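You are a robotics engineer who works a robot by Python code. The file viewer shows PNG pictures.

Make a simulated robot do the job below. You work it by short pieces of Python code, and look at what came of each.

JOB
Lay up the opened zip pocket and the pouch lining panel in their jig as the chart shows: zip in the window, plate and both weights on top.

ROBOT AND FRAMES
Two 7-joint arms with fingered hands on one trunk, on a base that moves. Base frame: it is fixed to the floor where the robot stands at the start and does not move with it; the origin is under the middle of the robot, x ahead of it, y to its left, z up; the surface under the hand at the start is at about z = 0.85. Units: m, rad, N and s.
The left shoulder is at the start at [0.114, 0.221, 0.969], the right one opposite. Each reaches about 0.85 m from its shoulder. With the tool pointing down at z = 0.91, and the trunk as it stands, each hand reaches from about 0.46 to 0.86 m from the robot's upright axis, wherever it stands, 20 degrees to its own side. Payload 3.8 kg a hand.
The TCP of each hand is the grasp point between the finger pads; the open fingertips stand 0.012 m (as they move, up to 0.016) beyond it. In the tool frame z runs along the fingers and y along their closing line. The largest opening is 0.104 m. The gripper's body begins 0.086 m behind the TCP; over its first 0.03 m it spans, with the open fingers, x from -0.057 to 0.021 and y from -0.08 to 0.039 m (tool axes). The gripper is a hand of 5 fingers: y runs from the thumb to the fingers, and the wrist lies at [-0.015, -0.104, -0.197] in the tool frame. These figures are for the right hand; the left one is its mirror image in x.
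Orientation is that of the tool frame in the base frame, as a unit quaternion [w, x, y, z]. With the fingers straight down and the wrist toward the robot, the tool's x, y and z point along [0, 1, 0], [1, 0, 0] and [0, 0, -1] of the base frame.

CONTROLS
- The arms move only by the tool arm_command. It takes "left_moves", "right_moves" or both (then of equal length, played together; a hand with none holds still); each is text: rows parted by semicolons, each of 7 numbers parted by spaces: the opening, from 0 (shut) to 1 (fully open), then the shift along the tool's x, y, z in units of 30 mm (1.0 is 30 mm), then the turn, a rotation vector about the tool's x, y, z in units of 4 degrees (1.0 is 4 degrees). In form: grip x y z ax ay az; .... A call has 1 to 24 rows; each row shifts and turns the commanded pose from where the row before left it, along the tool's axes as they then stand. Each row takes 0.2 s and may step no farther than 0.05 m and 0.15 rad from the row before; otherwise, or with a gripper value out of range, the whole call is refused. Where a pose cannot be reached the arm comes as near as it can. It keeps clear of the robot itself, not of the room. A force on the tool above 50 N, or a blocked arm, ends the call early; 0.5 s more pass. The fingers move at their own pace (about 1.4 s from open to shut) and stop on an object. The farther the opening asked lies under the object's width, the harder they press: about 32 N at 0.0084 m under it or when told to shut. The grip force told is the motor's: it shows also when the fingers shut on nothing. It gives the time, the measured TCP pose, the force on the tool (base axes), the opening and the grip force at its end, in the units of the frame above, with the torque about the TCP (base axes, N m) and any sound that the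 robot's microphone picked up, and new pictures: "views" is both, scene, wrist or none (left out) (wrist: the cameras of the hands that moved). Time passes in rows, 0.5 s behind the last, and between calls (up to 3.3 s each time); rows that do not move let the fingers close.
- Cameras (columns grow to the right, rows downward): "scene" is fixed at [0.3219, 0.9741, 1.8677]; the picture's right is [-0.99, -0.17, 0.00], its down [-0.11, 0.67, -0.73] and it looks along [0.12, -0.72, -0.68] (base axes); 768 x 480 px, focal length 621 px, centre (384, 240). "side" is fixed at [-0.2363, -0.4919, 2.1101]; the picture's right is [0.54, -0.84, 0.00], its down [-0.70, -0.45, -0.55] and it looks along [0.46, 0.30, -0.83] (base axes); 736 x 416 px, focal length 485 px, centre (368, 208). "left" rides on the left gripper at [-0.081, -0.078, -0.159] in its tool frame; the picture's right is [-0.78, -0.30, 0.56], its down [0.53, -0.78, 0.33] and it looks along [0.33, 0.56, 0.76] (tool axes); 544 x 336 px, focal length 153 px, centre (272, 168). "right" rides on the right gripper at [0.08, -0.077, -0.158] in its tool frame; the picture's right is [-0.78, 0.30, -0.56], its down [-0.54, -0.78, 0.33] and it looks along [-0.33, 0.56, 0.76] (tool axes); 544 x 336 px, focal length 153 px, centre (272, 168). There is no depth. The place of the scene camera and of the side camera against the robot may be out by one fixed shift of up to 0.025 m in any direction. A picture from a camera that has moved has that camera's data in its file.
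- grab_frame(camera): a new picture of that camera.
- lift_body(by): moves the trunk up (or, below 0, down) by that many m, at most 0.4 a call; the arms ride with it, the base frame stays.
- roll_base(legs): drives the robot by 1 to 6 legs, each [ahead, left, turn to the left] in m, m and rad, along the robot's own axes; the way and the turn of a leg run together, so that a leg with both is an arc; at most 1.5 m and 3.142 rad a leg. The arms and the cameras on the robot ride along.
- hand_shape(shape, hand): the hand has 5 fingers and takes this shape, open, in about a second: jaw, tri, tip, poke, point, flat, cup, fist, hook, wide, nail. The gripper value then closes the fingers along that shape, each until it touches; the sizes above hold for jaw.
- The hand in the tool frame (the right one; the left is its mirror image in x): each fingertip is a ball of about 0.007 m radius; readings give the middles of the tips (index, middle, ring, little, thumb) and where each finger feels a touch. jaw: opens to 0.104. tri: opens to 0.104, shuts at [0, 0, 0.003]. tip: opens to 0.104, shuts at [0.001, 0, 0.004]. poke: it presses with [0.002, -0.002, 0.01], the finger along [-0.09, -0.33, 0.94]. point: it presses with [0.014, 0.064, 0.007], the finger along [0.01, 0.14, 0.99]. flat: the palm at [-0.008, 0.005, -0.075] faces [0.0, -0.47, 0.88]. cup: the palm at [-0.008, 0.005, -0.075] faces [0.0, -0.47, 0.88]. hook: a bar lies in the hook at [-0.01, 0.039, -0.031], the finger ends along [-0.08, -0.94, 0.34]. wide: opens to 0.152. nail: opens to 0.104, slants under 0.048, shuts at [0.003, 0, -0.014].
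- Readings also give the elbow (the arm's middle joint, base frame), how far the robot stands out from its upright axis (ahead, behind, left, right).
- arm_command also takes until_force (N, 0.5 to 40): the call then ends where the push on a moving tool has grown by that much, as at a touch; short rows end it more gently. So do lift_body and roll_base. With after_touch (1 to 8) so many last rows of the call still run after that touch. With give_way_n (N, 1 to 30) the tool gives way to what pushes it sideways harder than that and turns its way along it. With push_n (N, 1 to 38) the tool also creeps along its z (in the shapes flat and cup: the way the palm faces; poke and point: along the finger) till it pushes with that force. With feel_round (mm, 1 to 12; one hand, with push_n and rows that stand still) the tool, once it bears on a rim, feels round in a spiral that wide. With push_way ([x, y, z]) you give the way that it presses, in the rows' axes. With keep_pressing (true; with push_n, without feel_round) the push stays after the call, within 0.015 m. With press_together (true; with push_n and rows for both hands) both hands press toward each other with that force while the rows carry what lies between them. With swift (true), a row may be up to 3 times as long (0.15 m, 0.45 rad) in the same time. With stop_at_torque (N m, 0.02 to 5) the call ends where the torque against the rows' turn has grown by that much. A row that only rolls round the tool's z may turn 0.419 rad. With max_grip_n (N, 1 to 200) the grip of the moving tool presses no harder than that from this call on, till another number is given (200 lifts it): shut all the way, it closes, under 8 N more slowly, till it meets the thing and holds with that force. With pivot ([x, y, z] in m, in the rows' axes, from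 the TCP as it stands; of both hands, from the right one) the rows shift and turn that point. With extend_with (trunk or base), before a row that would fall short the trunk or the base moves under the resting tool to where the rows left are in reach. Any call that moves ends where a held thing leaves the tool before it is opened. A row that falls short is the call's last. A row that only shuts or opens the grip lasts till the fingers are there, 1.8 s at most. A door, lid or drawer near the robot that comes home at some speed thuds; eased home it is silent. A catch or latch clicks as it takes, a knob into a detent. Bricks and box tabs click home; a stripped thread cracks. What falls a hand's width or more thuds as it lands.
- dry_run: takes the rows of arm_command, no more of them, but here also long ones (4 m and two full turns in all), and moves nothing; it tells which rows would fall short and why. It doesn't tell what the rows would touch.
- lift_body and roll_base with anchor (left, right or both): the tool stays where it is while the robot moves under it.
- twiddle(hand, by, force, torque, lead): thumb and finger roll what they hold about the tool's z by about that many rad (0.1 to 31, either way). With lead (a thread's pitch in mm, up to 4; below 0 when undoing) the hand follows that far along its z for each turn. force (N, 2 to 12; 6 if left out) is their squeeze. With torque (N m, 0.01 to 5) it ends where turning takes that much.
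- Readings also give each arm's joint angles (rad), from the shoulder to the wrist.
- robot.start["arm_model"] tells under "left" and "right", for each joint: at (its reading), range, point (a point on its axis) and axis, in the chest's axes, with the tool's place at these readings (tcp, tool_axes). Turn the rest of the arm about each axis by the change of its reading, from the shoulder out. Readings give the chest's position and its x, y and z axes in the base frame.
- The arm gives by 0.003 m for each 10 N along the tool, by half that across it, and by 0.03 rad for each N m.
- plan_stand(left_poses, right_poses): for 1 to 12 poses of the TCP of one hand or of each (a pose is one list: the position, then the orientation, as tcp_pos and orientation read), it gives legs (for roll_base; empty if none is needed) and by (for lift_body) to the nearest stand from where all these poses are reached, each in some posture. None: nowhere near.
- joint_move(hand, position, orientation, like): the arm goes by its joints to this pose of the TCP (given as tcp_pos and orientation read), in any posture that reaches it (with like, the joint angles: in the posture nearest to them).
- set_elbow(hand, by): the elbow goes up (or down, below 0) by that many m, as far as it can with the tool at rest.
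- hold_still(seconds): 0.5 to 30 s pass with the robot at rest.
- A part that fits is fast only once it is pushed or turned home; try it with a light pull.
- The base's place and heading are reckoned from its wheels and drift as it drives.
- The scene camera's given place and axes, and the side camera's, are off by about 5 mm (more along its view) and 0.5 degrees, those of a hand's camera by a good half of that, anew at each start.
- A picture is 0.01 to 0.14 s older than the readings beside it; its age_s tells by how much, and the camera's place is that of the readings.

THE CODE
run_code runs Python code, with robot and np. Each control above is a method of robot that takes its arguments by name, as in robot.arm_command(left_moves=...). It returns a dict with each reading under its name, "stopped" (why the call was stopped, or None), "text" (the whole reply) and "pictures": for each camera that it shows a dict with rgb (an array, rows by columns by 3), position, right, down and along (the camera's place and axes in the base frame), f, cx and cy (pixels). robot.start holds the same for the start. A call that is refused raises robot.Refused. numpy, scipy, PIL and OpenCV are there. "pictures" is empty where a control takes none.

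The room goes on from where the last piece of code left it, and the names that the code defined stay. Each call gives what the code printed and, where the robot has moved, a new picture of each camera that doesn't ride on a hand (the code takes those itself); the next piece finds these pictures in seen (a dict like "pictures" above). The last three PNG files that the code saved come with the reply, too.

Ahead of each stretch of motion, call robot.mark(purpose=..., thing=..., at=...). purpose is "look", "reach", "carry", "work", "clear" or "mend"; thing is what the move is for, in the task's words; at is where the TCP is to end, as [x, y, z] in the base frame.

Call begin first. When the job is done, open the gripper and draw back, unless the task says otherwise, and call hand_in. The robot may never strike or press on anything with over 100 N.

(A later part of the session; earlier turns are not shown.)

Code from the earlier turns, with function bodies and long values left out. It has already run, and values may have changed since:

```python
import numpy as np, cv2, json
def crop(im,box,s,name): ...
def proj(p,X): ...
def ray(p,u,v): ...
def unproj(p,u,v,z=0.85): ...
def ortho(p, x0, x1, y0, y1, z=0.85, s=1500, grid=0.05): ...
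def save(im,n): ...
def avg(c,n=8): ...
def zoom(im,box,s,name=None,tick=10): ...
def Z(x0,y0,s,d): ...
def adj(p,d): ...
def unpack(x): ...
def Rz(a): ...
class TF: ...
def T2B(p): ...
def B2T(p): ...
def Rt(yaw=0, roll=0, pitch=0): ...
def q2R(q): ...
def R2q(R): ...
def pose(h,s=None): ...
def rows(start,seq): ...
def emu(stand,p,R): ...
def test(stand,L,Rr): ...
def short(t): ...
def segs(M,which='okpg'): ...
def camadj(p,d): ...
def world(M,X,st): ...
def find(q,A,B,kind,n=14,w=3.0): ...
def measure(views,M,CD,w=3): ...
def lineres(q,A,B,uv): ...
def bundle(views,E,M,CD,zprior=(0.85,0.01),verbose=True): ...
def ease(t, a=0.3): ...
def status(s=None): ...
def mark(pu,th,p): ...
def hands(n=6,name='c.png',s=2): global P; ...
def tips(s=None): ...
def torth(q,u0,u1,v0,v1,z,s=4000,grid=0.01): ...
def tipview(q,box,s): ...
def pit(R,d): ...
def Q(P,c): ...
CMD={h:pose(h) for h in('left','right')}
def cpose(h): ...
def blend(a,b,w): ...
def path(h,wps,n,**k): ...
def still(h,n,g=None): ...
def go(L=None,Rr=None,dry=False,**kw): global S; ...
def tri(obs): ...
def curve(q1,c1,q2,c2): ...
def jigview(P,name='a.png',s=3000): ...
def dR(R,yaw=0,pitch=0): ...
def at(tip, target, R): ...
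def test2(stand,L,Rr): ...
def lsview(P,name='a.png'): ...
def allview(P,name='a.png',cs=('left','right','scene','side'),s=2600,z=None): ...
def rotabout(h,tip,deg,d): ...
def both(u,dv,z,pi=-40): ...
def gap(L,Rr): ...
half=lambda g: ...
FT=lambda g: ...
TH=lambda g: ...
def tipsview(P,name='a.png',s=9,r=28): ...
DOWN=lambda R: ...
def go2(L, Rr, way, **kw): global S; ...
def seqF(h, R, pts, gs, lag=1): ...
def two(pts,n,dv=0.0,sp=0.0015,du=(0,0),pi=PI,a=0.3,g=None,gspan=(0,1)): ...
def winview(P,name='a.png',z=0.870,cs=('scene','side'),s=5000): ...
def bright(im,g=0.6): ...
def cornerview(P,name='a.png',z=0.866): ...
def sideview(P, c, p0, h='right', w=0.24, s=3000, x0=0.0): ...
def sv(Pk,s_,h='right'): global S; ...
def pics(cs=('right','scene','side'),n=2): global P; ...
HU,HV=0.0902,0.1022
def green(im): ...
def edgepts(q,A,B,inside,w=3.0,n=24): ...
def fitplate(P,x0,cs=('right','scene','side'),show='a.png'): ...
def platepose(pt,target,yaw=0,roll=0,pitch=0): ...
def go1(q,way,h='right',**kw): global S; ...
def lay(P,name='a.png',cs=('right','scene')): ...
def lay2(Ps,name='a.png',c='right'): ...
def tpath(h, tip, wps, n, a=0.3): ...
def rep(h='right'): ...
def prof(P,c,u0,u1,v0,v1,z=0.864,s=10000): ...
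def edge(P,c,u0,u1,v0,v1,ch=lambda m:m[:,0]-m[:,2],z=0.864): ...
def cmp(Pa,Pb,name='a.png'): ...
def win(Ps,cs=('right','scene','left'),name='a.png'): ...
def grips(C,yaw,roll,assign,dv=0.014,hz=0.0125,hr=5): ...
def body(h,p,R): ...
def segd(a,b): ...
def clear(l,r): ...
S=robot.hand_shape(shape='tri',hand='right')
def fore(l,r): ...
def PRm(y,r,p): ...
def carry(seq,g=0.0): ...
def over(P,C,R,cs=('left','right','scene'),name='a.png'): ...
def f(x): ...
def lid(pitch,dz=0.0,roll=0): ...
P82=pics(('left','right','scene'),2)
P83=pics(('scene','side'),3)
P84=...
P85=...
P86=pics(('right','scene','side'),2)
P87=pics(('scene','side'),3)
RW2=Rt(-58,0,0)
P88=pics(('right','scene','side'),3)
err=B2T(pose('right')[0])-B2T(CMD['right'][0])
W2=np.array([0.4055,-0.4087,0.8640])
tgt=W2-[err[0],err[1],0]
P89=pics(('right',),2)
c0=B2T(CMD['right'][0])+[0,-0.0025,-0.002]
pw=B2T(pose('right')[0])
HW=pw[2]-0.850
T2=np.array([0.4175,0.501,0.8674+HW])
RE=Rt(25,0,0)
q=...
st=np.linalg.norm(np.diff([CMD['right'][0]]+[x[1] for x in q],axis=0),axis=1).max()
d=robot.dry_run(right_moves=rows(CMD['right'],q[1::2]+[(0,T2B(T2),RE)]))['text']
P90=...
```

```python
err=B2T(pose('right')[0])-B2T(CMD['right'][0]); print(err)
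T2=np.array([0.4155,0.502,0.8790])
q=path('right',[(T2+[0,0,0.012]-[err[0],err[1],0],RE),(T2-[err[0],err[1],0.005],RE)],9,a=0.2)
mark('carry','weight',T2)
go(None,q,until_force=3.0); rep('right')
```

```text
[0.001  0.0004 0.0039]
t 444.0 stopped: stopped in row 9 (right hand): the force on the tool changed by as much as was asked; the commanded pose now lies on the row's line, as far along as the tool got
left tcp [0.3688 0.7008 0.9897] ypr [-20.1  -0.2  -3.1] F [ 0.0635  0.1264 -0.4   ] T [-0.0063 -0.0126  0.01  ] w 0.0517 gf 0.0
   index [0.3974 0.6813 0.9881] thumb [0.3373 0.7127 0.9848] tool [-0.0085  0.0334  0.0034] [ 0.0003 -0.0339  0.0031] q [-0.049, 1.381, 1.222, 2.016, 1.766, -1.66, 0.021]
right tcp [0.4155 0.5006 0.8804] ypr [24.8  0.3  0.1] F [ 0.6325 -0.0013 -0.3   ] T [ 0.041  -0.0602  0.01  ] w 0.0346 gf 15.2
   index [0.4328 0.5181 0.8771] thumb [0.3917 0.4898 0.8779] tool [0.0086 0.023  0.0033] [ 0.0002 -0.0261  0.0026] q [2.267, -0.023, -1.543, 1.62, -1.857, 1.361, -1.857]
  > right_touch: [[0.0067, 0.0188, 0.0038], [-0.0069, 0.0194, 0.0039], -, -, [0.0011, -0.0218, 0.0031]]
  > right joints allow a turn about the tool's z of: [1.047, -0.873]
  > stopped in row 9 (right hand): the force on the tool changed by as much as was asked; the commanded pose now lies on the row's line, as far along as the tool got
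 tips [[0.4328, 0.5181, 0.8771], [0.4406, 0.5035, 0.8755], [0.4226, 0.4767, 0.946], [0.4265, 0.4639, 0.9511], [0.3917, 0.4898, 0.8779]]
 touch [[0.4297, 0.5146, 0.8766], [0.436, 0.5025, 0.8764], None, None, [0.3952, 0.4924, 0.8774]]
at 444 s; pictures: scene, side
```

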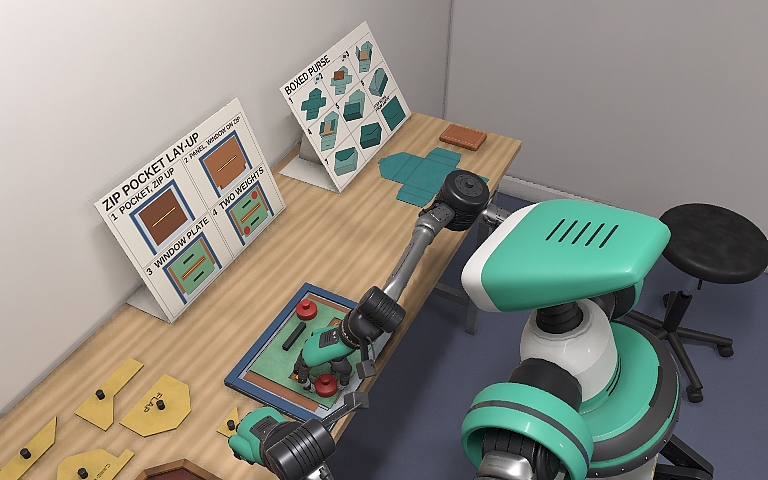

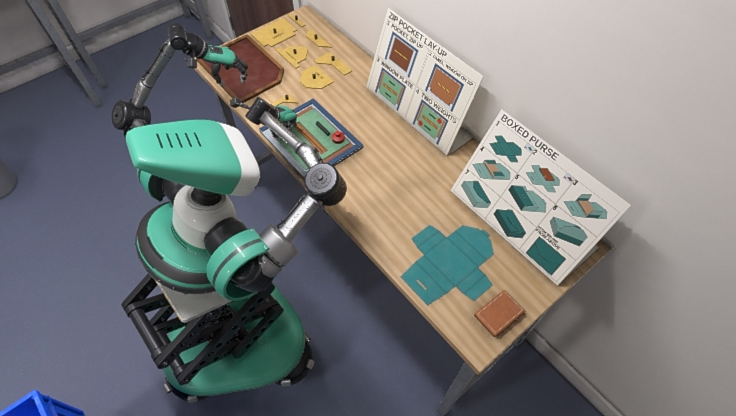

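```python
c0=CMD['right']
mark('clear','weight',B2T(c0[0])+[0,0,0.045])
go(None,[(0.6,c0[0],c0[1]),(0.6,c0[0]+[0,0,0.0005],c0[1]),(0.6,c0[0]+[0,0,0.001],c0[1])]); rep('right')
def circ(P,c,u,v,z,r=0.022,s=7000):
    im=torth(Q(P,c),u-0.04,u+0.04,v-0.045,v+0.045,z,s)[:555,:625].copy(); cv2.circle(im,(int(0.045*s),int(0.04*s)),int(r*s),(0,255,0),1); return im
save(np.vstack([np.hstack([circ(P88,c,0.547,0.366,z) for c in('scene','side')]) for z in(0.8672,0.8812)]),'a.png')
# chart picture 4, rectified by the green plate's corners
save(zoom(P84['right']['rgb'],(140,5,270,145),8),'b.png')
```

```text
t 445.8 stopped: None
left tcp [0.3687 0.7009 0.9899] ypr [-20.1  -0.2  -3.1] F [ 0.127   0.2527 -0.3   ] T [-0.0001 -0.0316 -0.04  ] w 0.0517 gf 0.0
   index [0.3972 0.6814 0.9883] thumb [0.3371 0.7127 0.985 ] tool [-0.0085  0.0334  0.0034] [ 0.0003 -0.0339  0.0031] q [-0.047, 1.381, 1.222, 2.016, 1.766, -1.66, 0.021]
right tcp [0.4152 0.5004 0.8805] ypr [24.8  0.3  0.2] F [ 0.4426 -0.0641  0.    ] T [ 0.0284 -0.0222 -0.03  ] w 0.0634 gf 0.1
   index [0.4455 0.5247 0.8758] thumb [0.3794 0.4836 0.8772] tool [0.0093 0.0378 0.0046] [-0.0002 -0.0395  0.0035] q [2.267, -0.023, -1.541, 1.62, -1.855, 1.363, -1.859]
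  > right joints allow a turn about the tool's z of: [1.047, -0.873]
 tips [[0.4455, 0.5247, 0.8758], [0.453, 0.5098, 0.876], [0.4195, 0.475, 0.9356], [0.4236, 0.4648, 0.9421], [0.3794, 0.4836, 0.8772]]
at 446 s; pictures: scene, side, a.png, b.png
```

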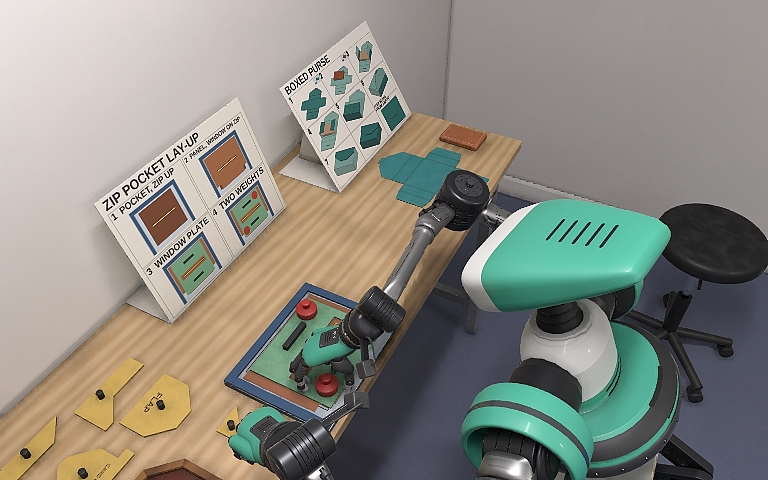

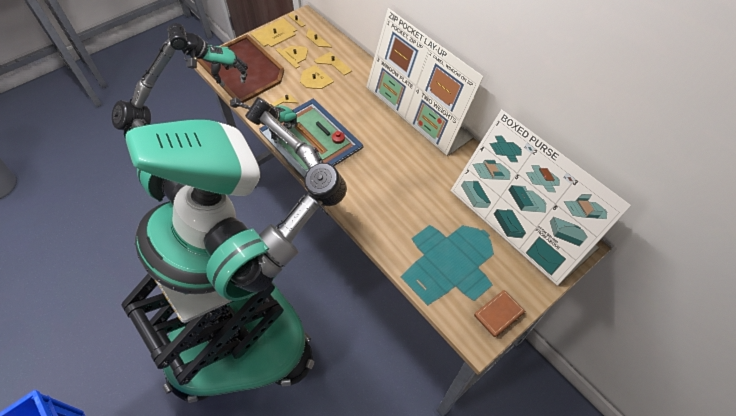

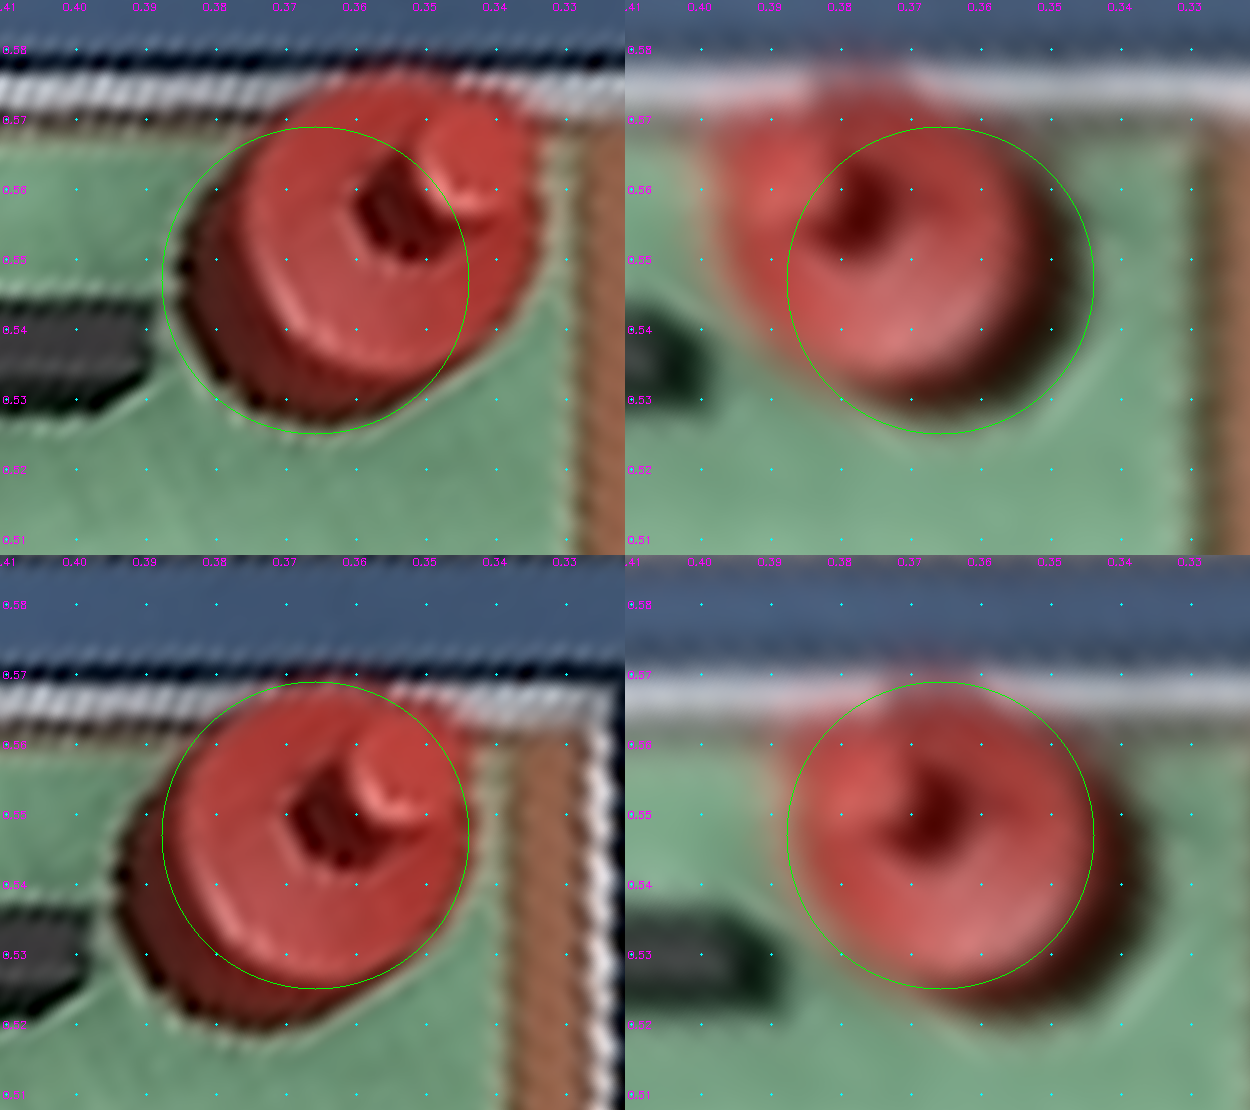

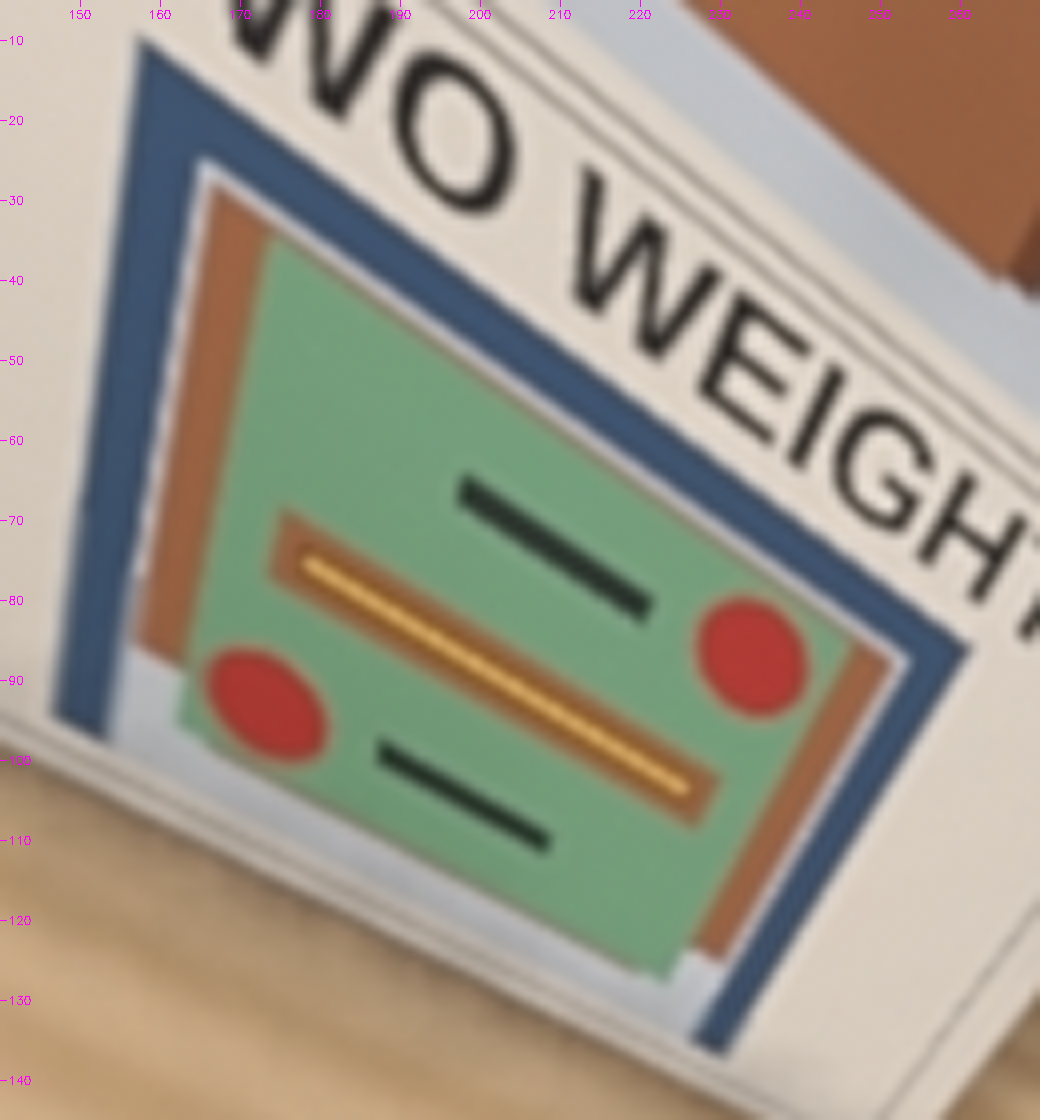

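```python
Hm=cv2.getPerspectiveTransform(np.float32([(174.3,34.3),(246.8,85.3),(223.5,127.7),(162.3,96)]),np.float32([(HU,HV),(HU,-HV),(-HU,-HV),(-HU,HV)]))
print(cv2.perspectiveTransform(np.float32([[(234,87),(173.5,93.3),(209.3,73.5),(198,104.5),(202,86.5)]]),Hm).round(4))
```

```text
[[[ 0.0632 -0.072 ]
  [-0.0616  0.0753]
  [ 0.0558  0.0027]
  [-0.0545  0.0023]
  [ 0.0087  0.009 ]]]
at 446 s; pictures: none, as the robot has not moved
```

```python
p0=B2T(CMD['right'][0]); RF0=Rt(5,0,0)
W1b=np.array([0.5465,0.3655,0.8815])
q=path('right',[(p0+[0,0,0.03],CMD['right'][1]),(p0+[0.012,-0.012,0.048],Rt(23,0,0)),(W1b+[-0.015,0.015,0.048],Rt(7,0,0)),(W1b+[0,0,0.03],RF0),(W1b+[0,0,0.004],RF0)],17,a=0.25)
print([B2T(p).round(3).tolist() for g,p,R in q]); go(None,q,dry=True)
mark('mend','weight',W1b)
go(None,q); rep('right')
P91=pics(('right','scene'),3)
save(np.hstack([circ(P91,'right',0.5465,0.3655,z) for z in(0.8672,0.8812)]),'a.png')
```

```text
[[0.415, 0.501, 0.884], [0.415, 0.501, 0.893], [0.415, 0.501, 0.906], [0.419, 0.497, 0.922], [0.431, 0.484, 0.929], [0.444, 0.472, 0.929], [0.457, 0.458, 0.929], [0.471, 0.443, 0.929], [0.486, 0.428, 0.929], [0.5, 0.413, 0.929], [0.514, 0.399, 0.929], [0.527, 0.385, 0.929], [0.54, 0.372, 0.924], [0.547, 0.366, 0.91], [0.547, 0.366, 0.898], [0.547, 0.366, 0.889], [0.547, 0.366, 0.886]]
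right max step 0.0209
every row is in reach
t 449.5 stopped: None
left tcp [0.3687 0.7008 0.99  ] ypr [-20.1  -0.2  -3.1] F [ 0.7582 -0.381  -0.3   ] T [0.0064 0.0443 0.    ] w 0.0517 gf 0.1
   index [0.3973 0.6813 0.9884] thumb [0.3372 0.7127 0.9851] tool [-0.0085  0.0334  0.0034] [ 0.0003 -0.0339  0.0031] q [-0.047, 1.381, 1.222, 2.016, 1.766, -1.66, 0.021]
right tcp [0.5459 0.368  0.8862] ypr [5.2 0.  0. ] F [ 0.22   -0.6645  0.4   ] T [ 0.0031 -0.0095  0.01  ] w 0.0634 gf 0.1
   index [0.5827 0.3807 0.8816] thumb [0.5066 0.3643 0.8827] tool [0.0093 0.0378 0.0046] [-0.0002 -0.0395  0.0035] q [2.238, 0.244, -1.6, 1.536, -1.892, 1.398, -1.895]
  > right joints allow a turn about the tool's z of: [1.396, -0.873]
 tips [[0.5827, 0.3807, 0.8816], [0.5847, 0.3642, 0.8819], [0.5412, 0.3429, 0.9414], [0.5416, 0.3319, 0.9479], [0.5066, 0.3643, 0.8827]]
at 450 s; pictures: scene, side, a.png
```

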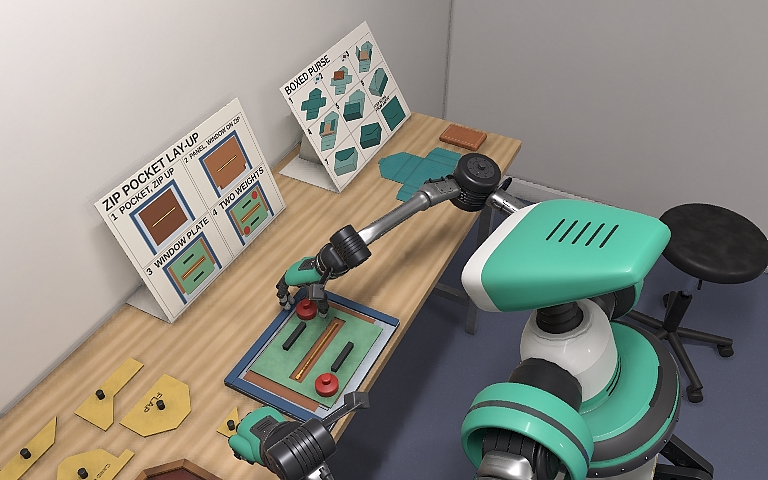

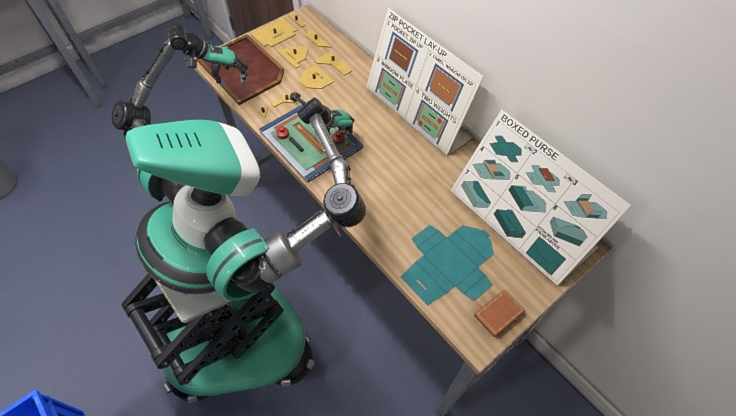

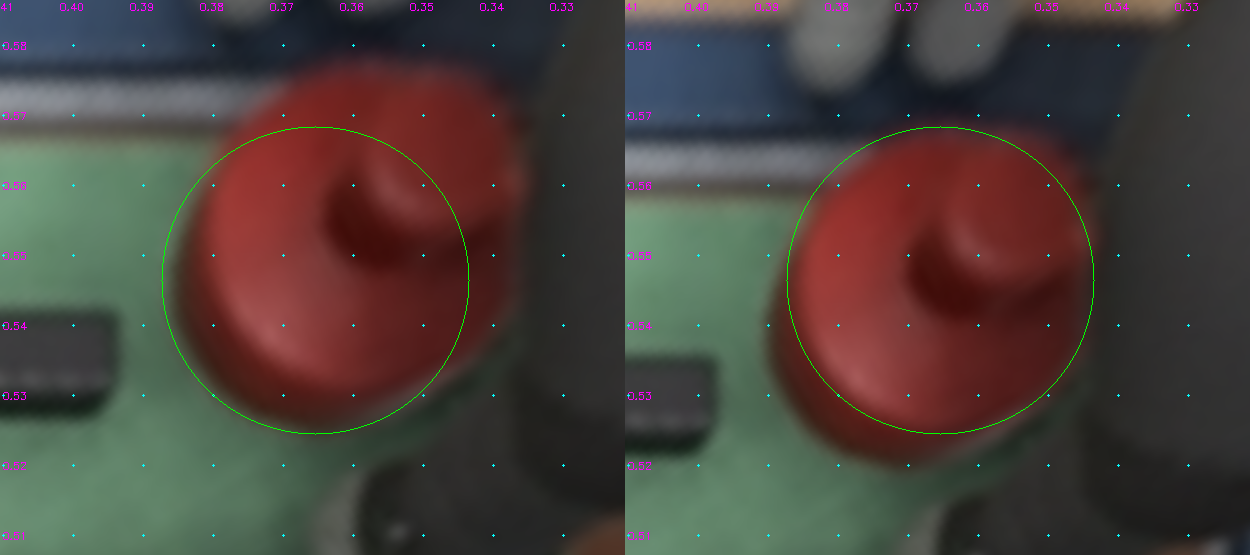

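```python
m=B2T(pose('right')[0]); c=B2T(CMD['right'][0]); Rc=CMD['right'][1]
c1=c+(np.array([0.5474,0.3646,0.8808])-m)
q=path('right',[(c1,Rc)],2); q+=[(0.0,*q[-1][1:])]*3
go(None,q,max_grip_n=15); rep('right')
if sum(1 for t in (S.get('right_touch') or []) if t)>=3:
    c1=B2T(CMD['right'][0]); Rc=CMD['right'][1]; d=np.array([-0.0082,-0.0068,0])
    mark('mend','weight',c1+d)
    q=[(0.0,T2B(c1+d*f+[0,0,z]),Rc) for f,z in((0,0.002),(0.1,0.005),(0.45,0.006),(0.85,0.0055),(1,0.003),(1,0.0005),(1,0.0),(1,0.0))]
    go(None,q); rep('right')
    P92=pics(('right','scene'),2)
    save(np.hstack([circ(P92,c_,0.539,0.358,0.8812) for c_ in('right','scene')]),'a.png')
```

```text
t 452.5 stopped: None
left tcp [0.3688 0.7008 0.9899] ypr [-20.1  -0.2  -3.1] F [ 0.0943 -0.2848  0.4   ] T [ 0.0001  0.0316 -0.01  ] w 0.0517 gf 0.2
   index [0.3974 0.6813 0.9883] thumb [0.3373 0.7127 0.985 ] tool [-0.0085  0.0334  0.0034] [ 0.0003 -0.0339  0.0031] q [-0.047, 1.381, 1.222, 2.016, 1.766, -1.66, 0.021]
right tcp [0.5476 0.3631 0.881 ] ypr [5.2 0.  0. ] F [0.2848 0.0943 0.    ] T [ 0.0063  0.0126 -0.01  ] w 0.0345 gf 15.2
   index [0.5699 0.3738 0.8767] thumb [0.5201 0.3607 0.8783] tool [0.0086 0.0232 0.0043] [ 0.     -0.0276  0.0027] q [2.232, 0.26, -1.606, 1.552, -1.899, 1.391, -1.89]
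  > left_mean force: [-0.02, -0.21, -0.11]
  > right_mean force: [-0.25, 0.16, 0.23]
  > right_touch: [[0.0076, 0.0194, 0.0037], [-0.0075, 0.0178, 0.0039], -, -, [0.0014, -0.0231, 0.0027]]
  > right joints allow a turn about the tool's z of: [1.396, -0.873]
 tips [[0.5699, 0.3738, 0.8767], [0.5703, 0.3558, 0.8774], [0.5435, 0.3384, 0.9438], [0.5442, 0.3263, 0.9493], [0.5201, 0.3607, 0.8783]]
 touch [[0.5662, 0.3725, 0.8773], [0.566, 0.3573, 0.8771], None, None, [0.5245, 0.3625, 0.8783]]
 meanF [-0.29  0.07  0.23]
t 454.2 stopped: None
left tcp [0.3689 0.7009 0.9898] ypr [-20.1  -0.2  -3.1] F [ 1.5811 -0.0032  0.3   ] T [-0.0221  0.0348  0.    ] w 0.0517 gf 0.0
   index [0.3975 0.6814 0.9882] thumb [0.3373 0.7127 0.9849] tool [-0.0085  0.0334  0.0034] [ 0.0003 -0.0339  0.0031] q [-0.047, 1.381, 1.222, 2.016, 1.766, -1.66, 0.021]
right tcp [0.5402 0.3558 0.8805] ypr [5.2 0.  0. ] F [-0.2213  0.0321 -1.1   ] T [-0.0158 -0.0158 -0.01  ] w 0.0344 gf 15.0
   index [0.5626 0.3665 0.8762] thumb [0.5127 0.3534 0.8778] tool [0.0086 0.0232 0.0043] [ 0.     -0.0276  0.0027] q [2.236, 0.29, -1.604, 1.6, -1.899, 1.4, -1.876]
  > right_touch: [[0.0078, 0.02, 0.004], [-0.007, 0.018, 0.0037], -, -, [0.0, -0.0232, 0.003]]
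  > right joints allow a turn about the tool's z of: [1.571, -0.873]
 tips [[0.5626, 0.3665, 0.8762], [0.5629, 0.3486, 0.8769], [0.5378, 0.3307, 0.9456], [0.5388, 0.318, 0.9506], [0.5127, 0.3534, 0.8778]]
 touch [[0.5594, 0.3654, 0.8765], [0.5588, 0.3505, 0.8768], None, None, [0.5171, 0.3538, 0.8775]]
at 454 s; pictures: scene, side, a.png
```

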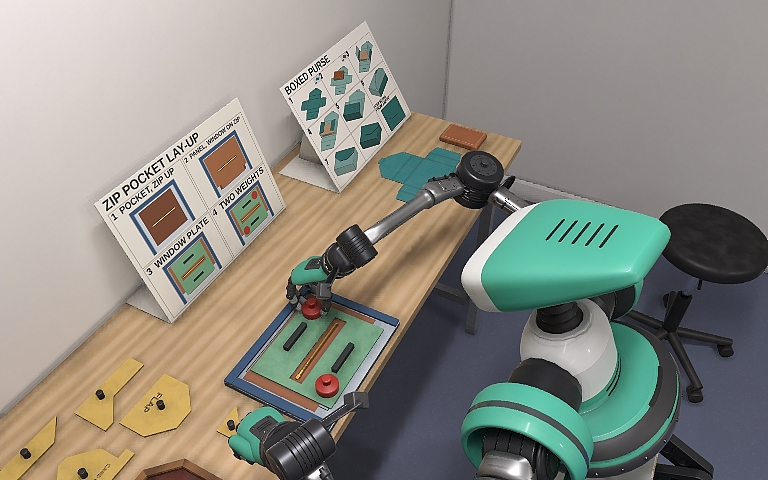

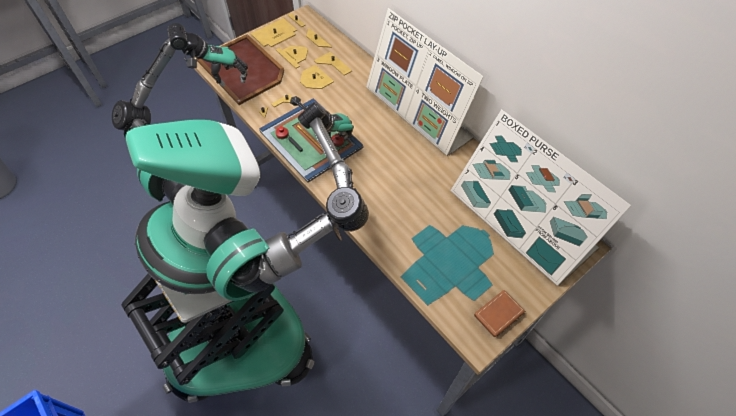

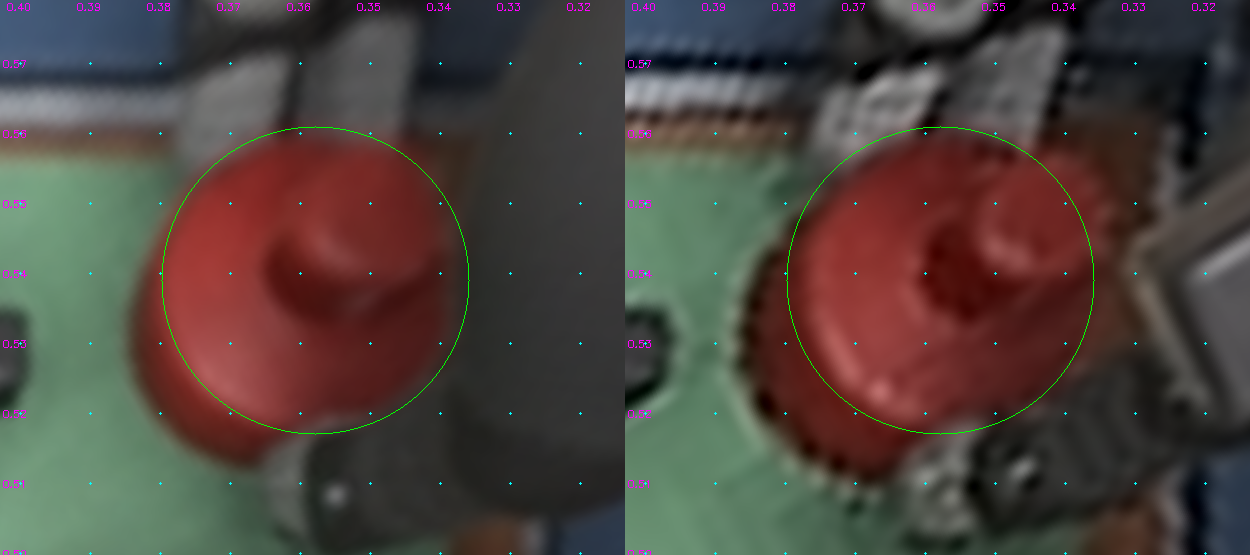

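```python
c0=CMD['right']
mark('clear','weight',[0.43,0.12,1.0])
go(None,[(0.0,c0[0]+[0,0,-0.0004],c0[1]),(0.6,c0[0]+[0,0,-0.0002],c0[1]),(0.6,c0[0]+[0,0,0.0004],c0[1]),(0.6,c0[0]+[0,0,0.001],c0[1])]); rep('right')
P93=pics(('right','scene','side'),4)
win([P85,P93],cs=('right','scene'))
save(np.hstack([bright(torth(Q(P93,c),0.37,0.60,0.295,0.575,0.866,2600),0.8) for c in ('right','scene')]),'b.png')
```

```text
t 456.2 stopped: None
left tcp [0.3687 0.7008 0.9899] ypr [-20.1  -0.2  -3.1] F [-0.442   0.3804  0.1   ] T [-0.0032 -0.0221  0.01  ] w 0.0517 gf 0.1
   index [0.3973 0.6813 0.9883] thumb [0.3372 0.7127 0.985 ] tool [-0.0085  0.0334  0.0034] [ 0.0003 -0.0339  0.0031] q [-0.047, 1.381, 1.222, 2.016, 1.766, -1.66, 0.021]
right tcp [0.5395 0.3579 0.8817] ypr [5.2 0.  0. ] F [-0.5702 -0.5048  0.3   ] T [-0.0032 -0.0221  0.03  ] w 0.0622 gf 0.1
   index [0.5764 0.3701 0.8771] thumb [0.4995 0.3548 0.8783] tool [0.0088 0.0378 0.0046] [ 0.0005 -0.0402  0.0034] q [2.236, 0.288, -1.604, 1.599, -1.897, 1.401, -1.874]
  > right joints allow a turn about the tool's z of: [1.571, -0.873]
 tips [[0.5764, 0.3701, 0.8771], [0.5788, 0.3523, 0.8773], [0.5348, 0.3325, 0.9375], [0.5349, 0.321, 0.9432], [0.4995, 0.3548, 0.8783]]
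at 456 s; pictures: scene, side, a.png, b.png
```

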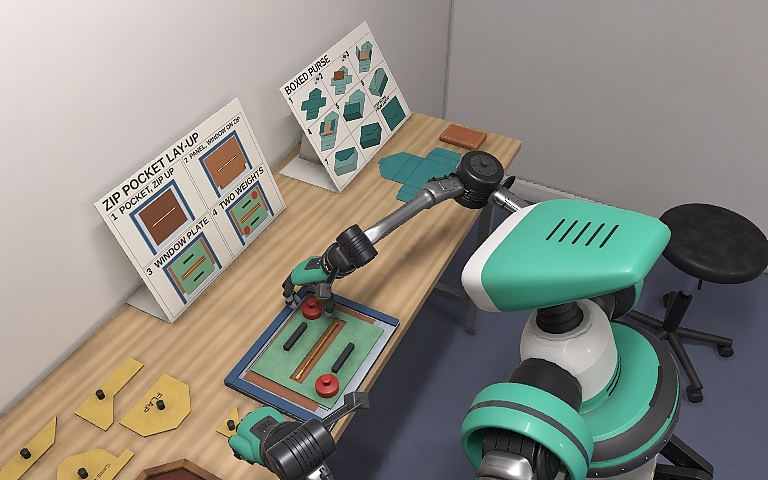

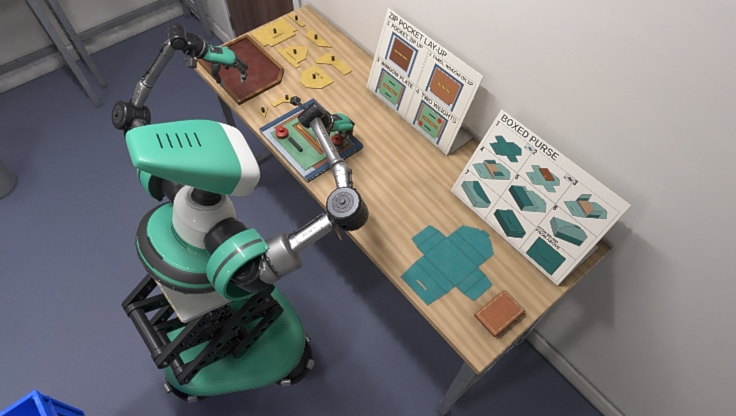

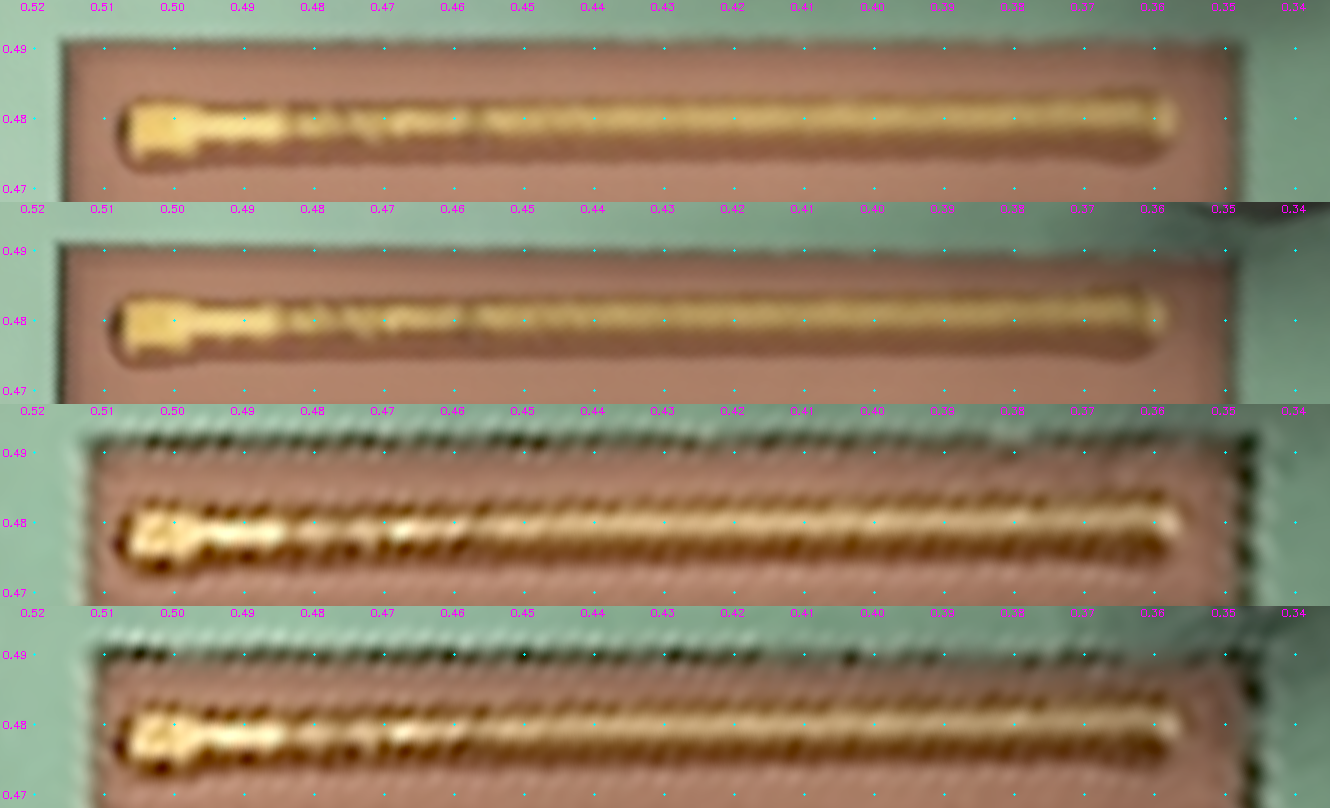

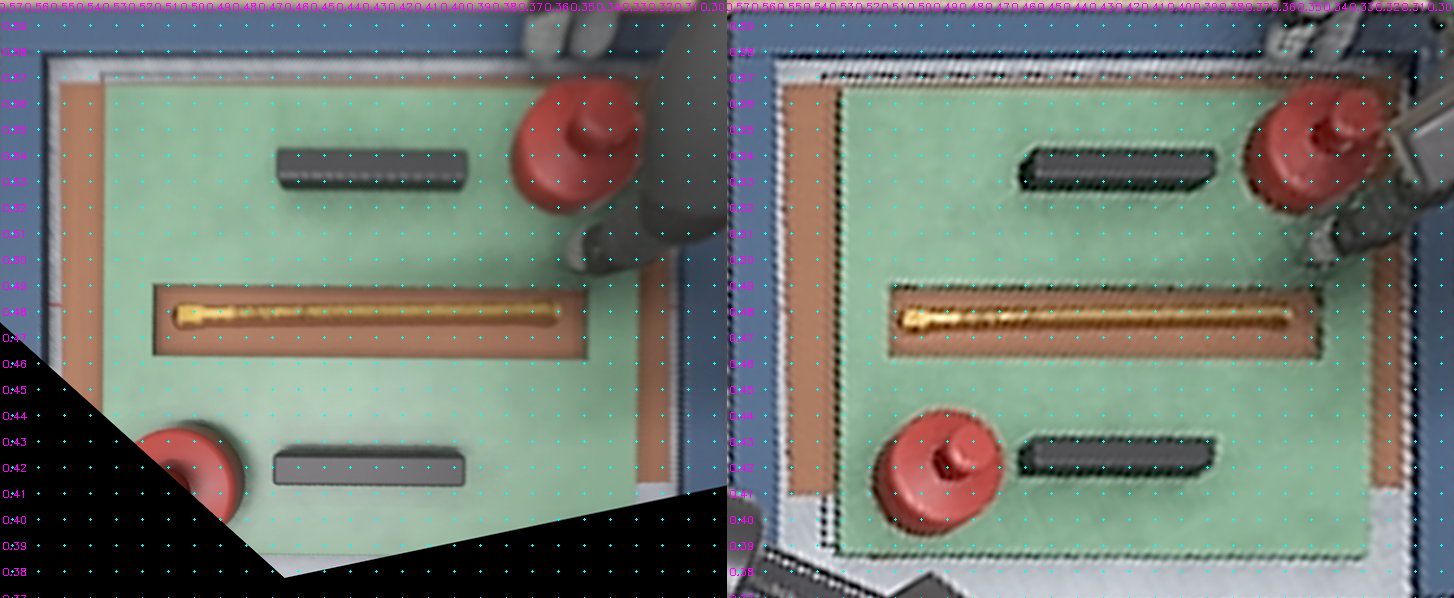

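```python
gch=lambda m:m[:,1]-0.5*(m[:,0]+m[:,2])
for nm,Pp in(('82',P82),('83',P83),('84',P84),('85',P85),('86',P86),('87',P87),('88',P88),('90',P90),('91',P91),('92',P92),('93',P93)):
    print(nm,'far L',edge(Pp,'scene',0.558,0.576,0.49,0.525,gch,0.8672),'near R',edge(Pp,'scene',0.378,0.398,0.345,0.38,gch,0.8672),'near M',edge(Pp,'scene',0.378,0.398,0.43,0.46,gch,0.8672),'win far',edge(Pp,'scene',0.484,0.500,0.47,0.50,gch,0.8672))
print(P93['scene'].get('age_s'))
```

```text
82 far L 0.5703 near R 0.3883 near M 0.39 win far 0.4931
83 far L 0.5703 near R 0.389 near M 0.39 win far 0.4931
84 far L 0.5668 near R 0.3879 near M 0.3874 win far 0.4903
85 far L 0.5668 near R 0.3879 near M 0.3875 win far 0.4903
86 far L 0.5668 near R 0.3878 near M 0.3876 win far 0.4905
87 far L 0.5668 near R 0.3877 near M 0.3875 win far 0.4904
88 far L 0.5669 near R 0.3878 near M 0.3876 win far 0.4904
90 far L 0.5668 near R 0.3884 near M 0.3874 win far 0.4924
91 far L 0.5672 near R 0.3881 near M 0.3878 win far 0.4906
92 far L 0.5651 near R 0.3857 near M 0.3859 win far 0.4889
93 far L 0.565 near R 0.3852 near M 0.3855 win far 0.4888
0.044
at 456 s; pictures: none, as the robot has not moved
```

```python
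THB=np.array([0.0005,-0.0402,0.0034])
err=B2T(pose('right')[0])-B2T(CMD['right'][0]); print(err)
t0=B2T(CMD['right'][0]+CMD['right'][1]@THB); print(t0)
Rp_=Rt(2,0,0)
q=tpath('right',THB,[(t0+[0.001,0.015,0.005],CMD['right'][1]),([0.506,0.410,0.8835],Rp_),([0.5135,0.4315,0.8785],Rp_)],8)
print([B2T(p+R@THB).round(3).tolist() for g,p,R in q]); go(None,q,dry=True)
mark('mend','window plate',at(THB,[0.526,0.4315,0.878],Rp_))
go(None,q); rep('right')
th=B2T(pose('right')[0]+pose('right')[1]@np.array(S['right_fingertips'][4]))
d=np.array([0.5258,0.4318,0.8780])-th; print(d)
q=path('right',[(B2T(CMD['right'][0])+d,CMD['right'][1])],6,a=0.3)
go(None,q); rep('right')
P94=pics(('right','scene','side'),3)
Pp=P94; print('far L',edge(Pp,'scene',0.558,0.578,0.49,0.525,gch,0.8672),'near R',edge(Pp,'scene',0.378,0.400,0.345,0.38,gch,0.8672),'near M',edge(Pp,'scene',0.378,0.400,0.43,0.46,gch,0.8672))
win([P93,P94],cs=('right','scene'))
save(np.hstack([bright(torth(Q(P94,c),0.37,0.60,0.295,0.575,0.866,2600),0.8) for c in ('right','scene')]),'b.png')
```

```text
[-0.0002  0.0013  0.0001]
[0.4996 0.3535 0.8782]
[[0.5, 0.357, 0.879], [0.5, 0.366, 0.883], [0.502, 0.379, 0.883], [0.503, 0.393, 0.883], [0.505, 0.406, 0.883], [0.509, 0.42, 0.882], [0.512, 0.428, 0.879], [0.514, 0.432, 0.879]]
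right max step 0.0138
every row is in reach
t 458.1 stopped: None
left tcp [0.3688 0.7008 0.9899] ypr [-20.1  -0.2  -3.1] F [ 0.0641  0.4426 -0.4   ] T [0.0032 0.0221 0.01  ] w 0.0517 gf 0.2
   index [0.3974 0.6813 0.9883] thumb [0.3373 0.7127 0.985 ] tool [-0.0085  0.0334  0.0034] [ 0.0003 -0.0339  0.0031] q [-0.047, 1.381, 1.222, 2.016, 1.766, -1.66, 0.021]
right tcp [0.5527 0.4332 0.8815] ypr [ 2.1 -0.1  0.1] F [0.3797 0.1257 0.3   ] T [-0.0031  0.0095  0.01  ] w 0.0622 gf 0.0
   index [0.5901 0.4433 0.8768] thumb [0.5125 0.4322 0.8781] tool [0.0088 0.0378 0.0046] [ 0.0005 -0.0402  0.0034] q [2.231, 0.0, -1.607, 1.283, -1.899, 1.419, -1.855]
  > right joints allow a turn about the tool's z of: [0.698, -0.873]
 tips [[0.5901, 0.4433, 0.8768], [0.5915, 0.4255, 0.8771], [0.5466, 0.4081, 0.9373], [0.5461, 0.3966, 0.9431], [0.5125, 0.4322, 0.8781]]
[ 0.0133 -0.0004 -0.0001]
t 459.8 stopped: None
left tcp [0.3686 0.7009 0.9899] ypr [-20.   -0.1  -3.1] F [-0.1264  0.0635 -0.6   ] T [-0.0031  0.0095  0.    ] w 0.0517 gf 0.1
   index [0.3972 0.6814 0.9883] thumb [0.337  0.7127 0.985 ] tool [-0.0085  0.0334  0.0034] [ 0.0003 -0.0339  0.0031] q [-0.047, 1.381, 1.222, 2.016, 1.766, -1.66, 0.021]
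right tcp [0.5654 0.4326 0.8826] ypr [ 2.1  0.1 -0.1] F [-1.7069  0.3829  0.2   ] T [-0.019  -0.0063 -0.03  ] w 0.0622 gf 0.1
   index [0.6028 0.4428 0.8781] thumb [0.5252 0.4317 0.8792] tool [0.0088 0.0378 0.0046] [ 0.0005 -0.0402  0.0034] q [2.224, -0.016, -1.609, 1.225, -1.899, 1.401, -1.894]
  > right_touch: [-, -, -, -, [-0.0005, -0.0332, 0.0033]]
  > right joints allow a turn about the tool's z of: [0.698, -0.873]
 tips [[0.6028, 0.4428, 0.8781], [0.6043, 0.4249, 0.8782], [0.5592, 0.4074, 0.9384], [0.5587, 0.3959, 0.944], [0.5252, 0.4317, 0.8792]]
 touch [None, None, None, None, [0.5322, 0.431, 0.8793]]
far L 0.574 near R 0.3936 near M 0.3943
at 460 s; pictures: scene, side, a.png, b.png
```

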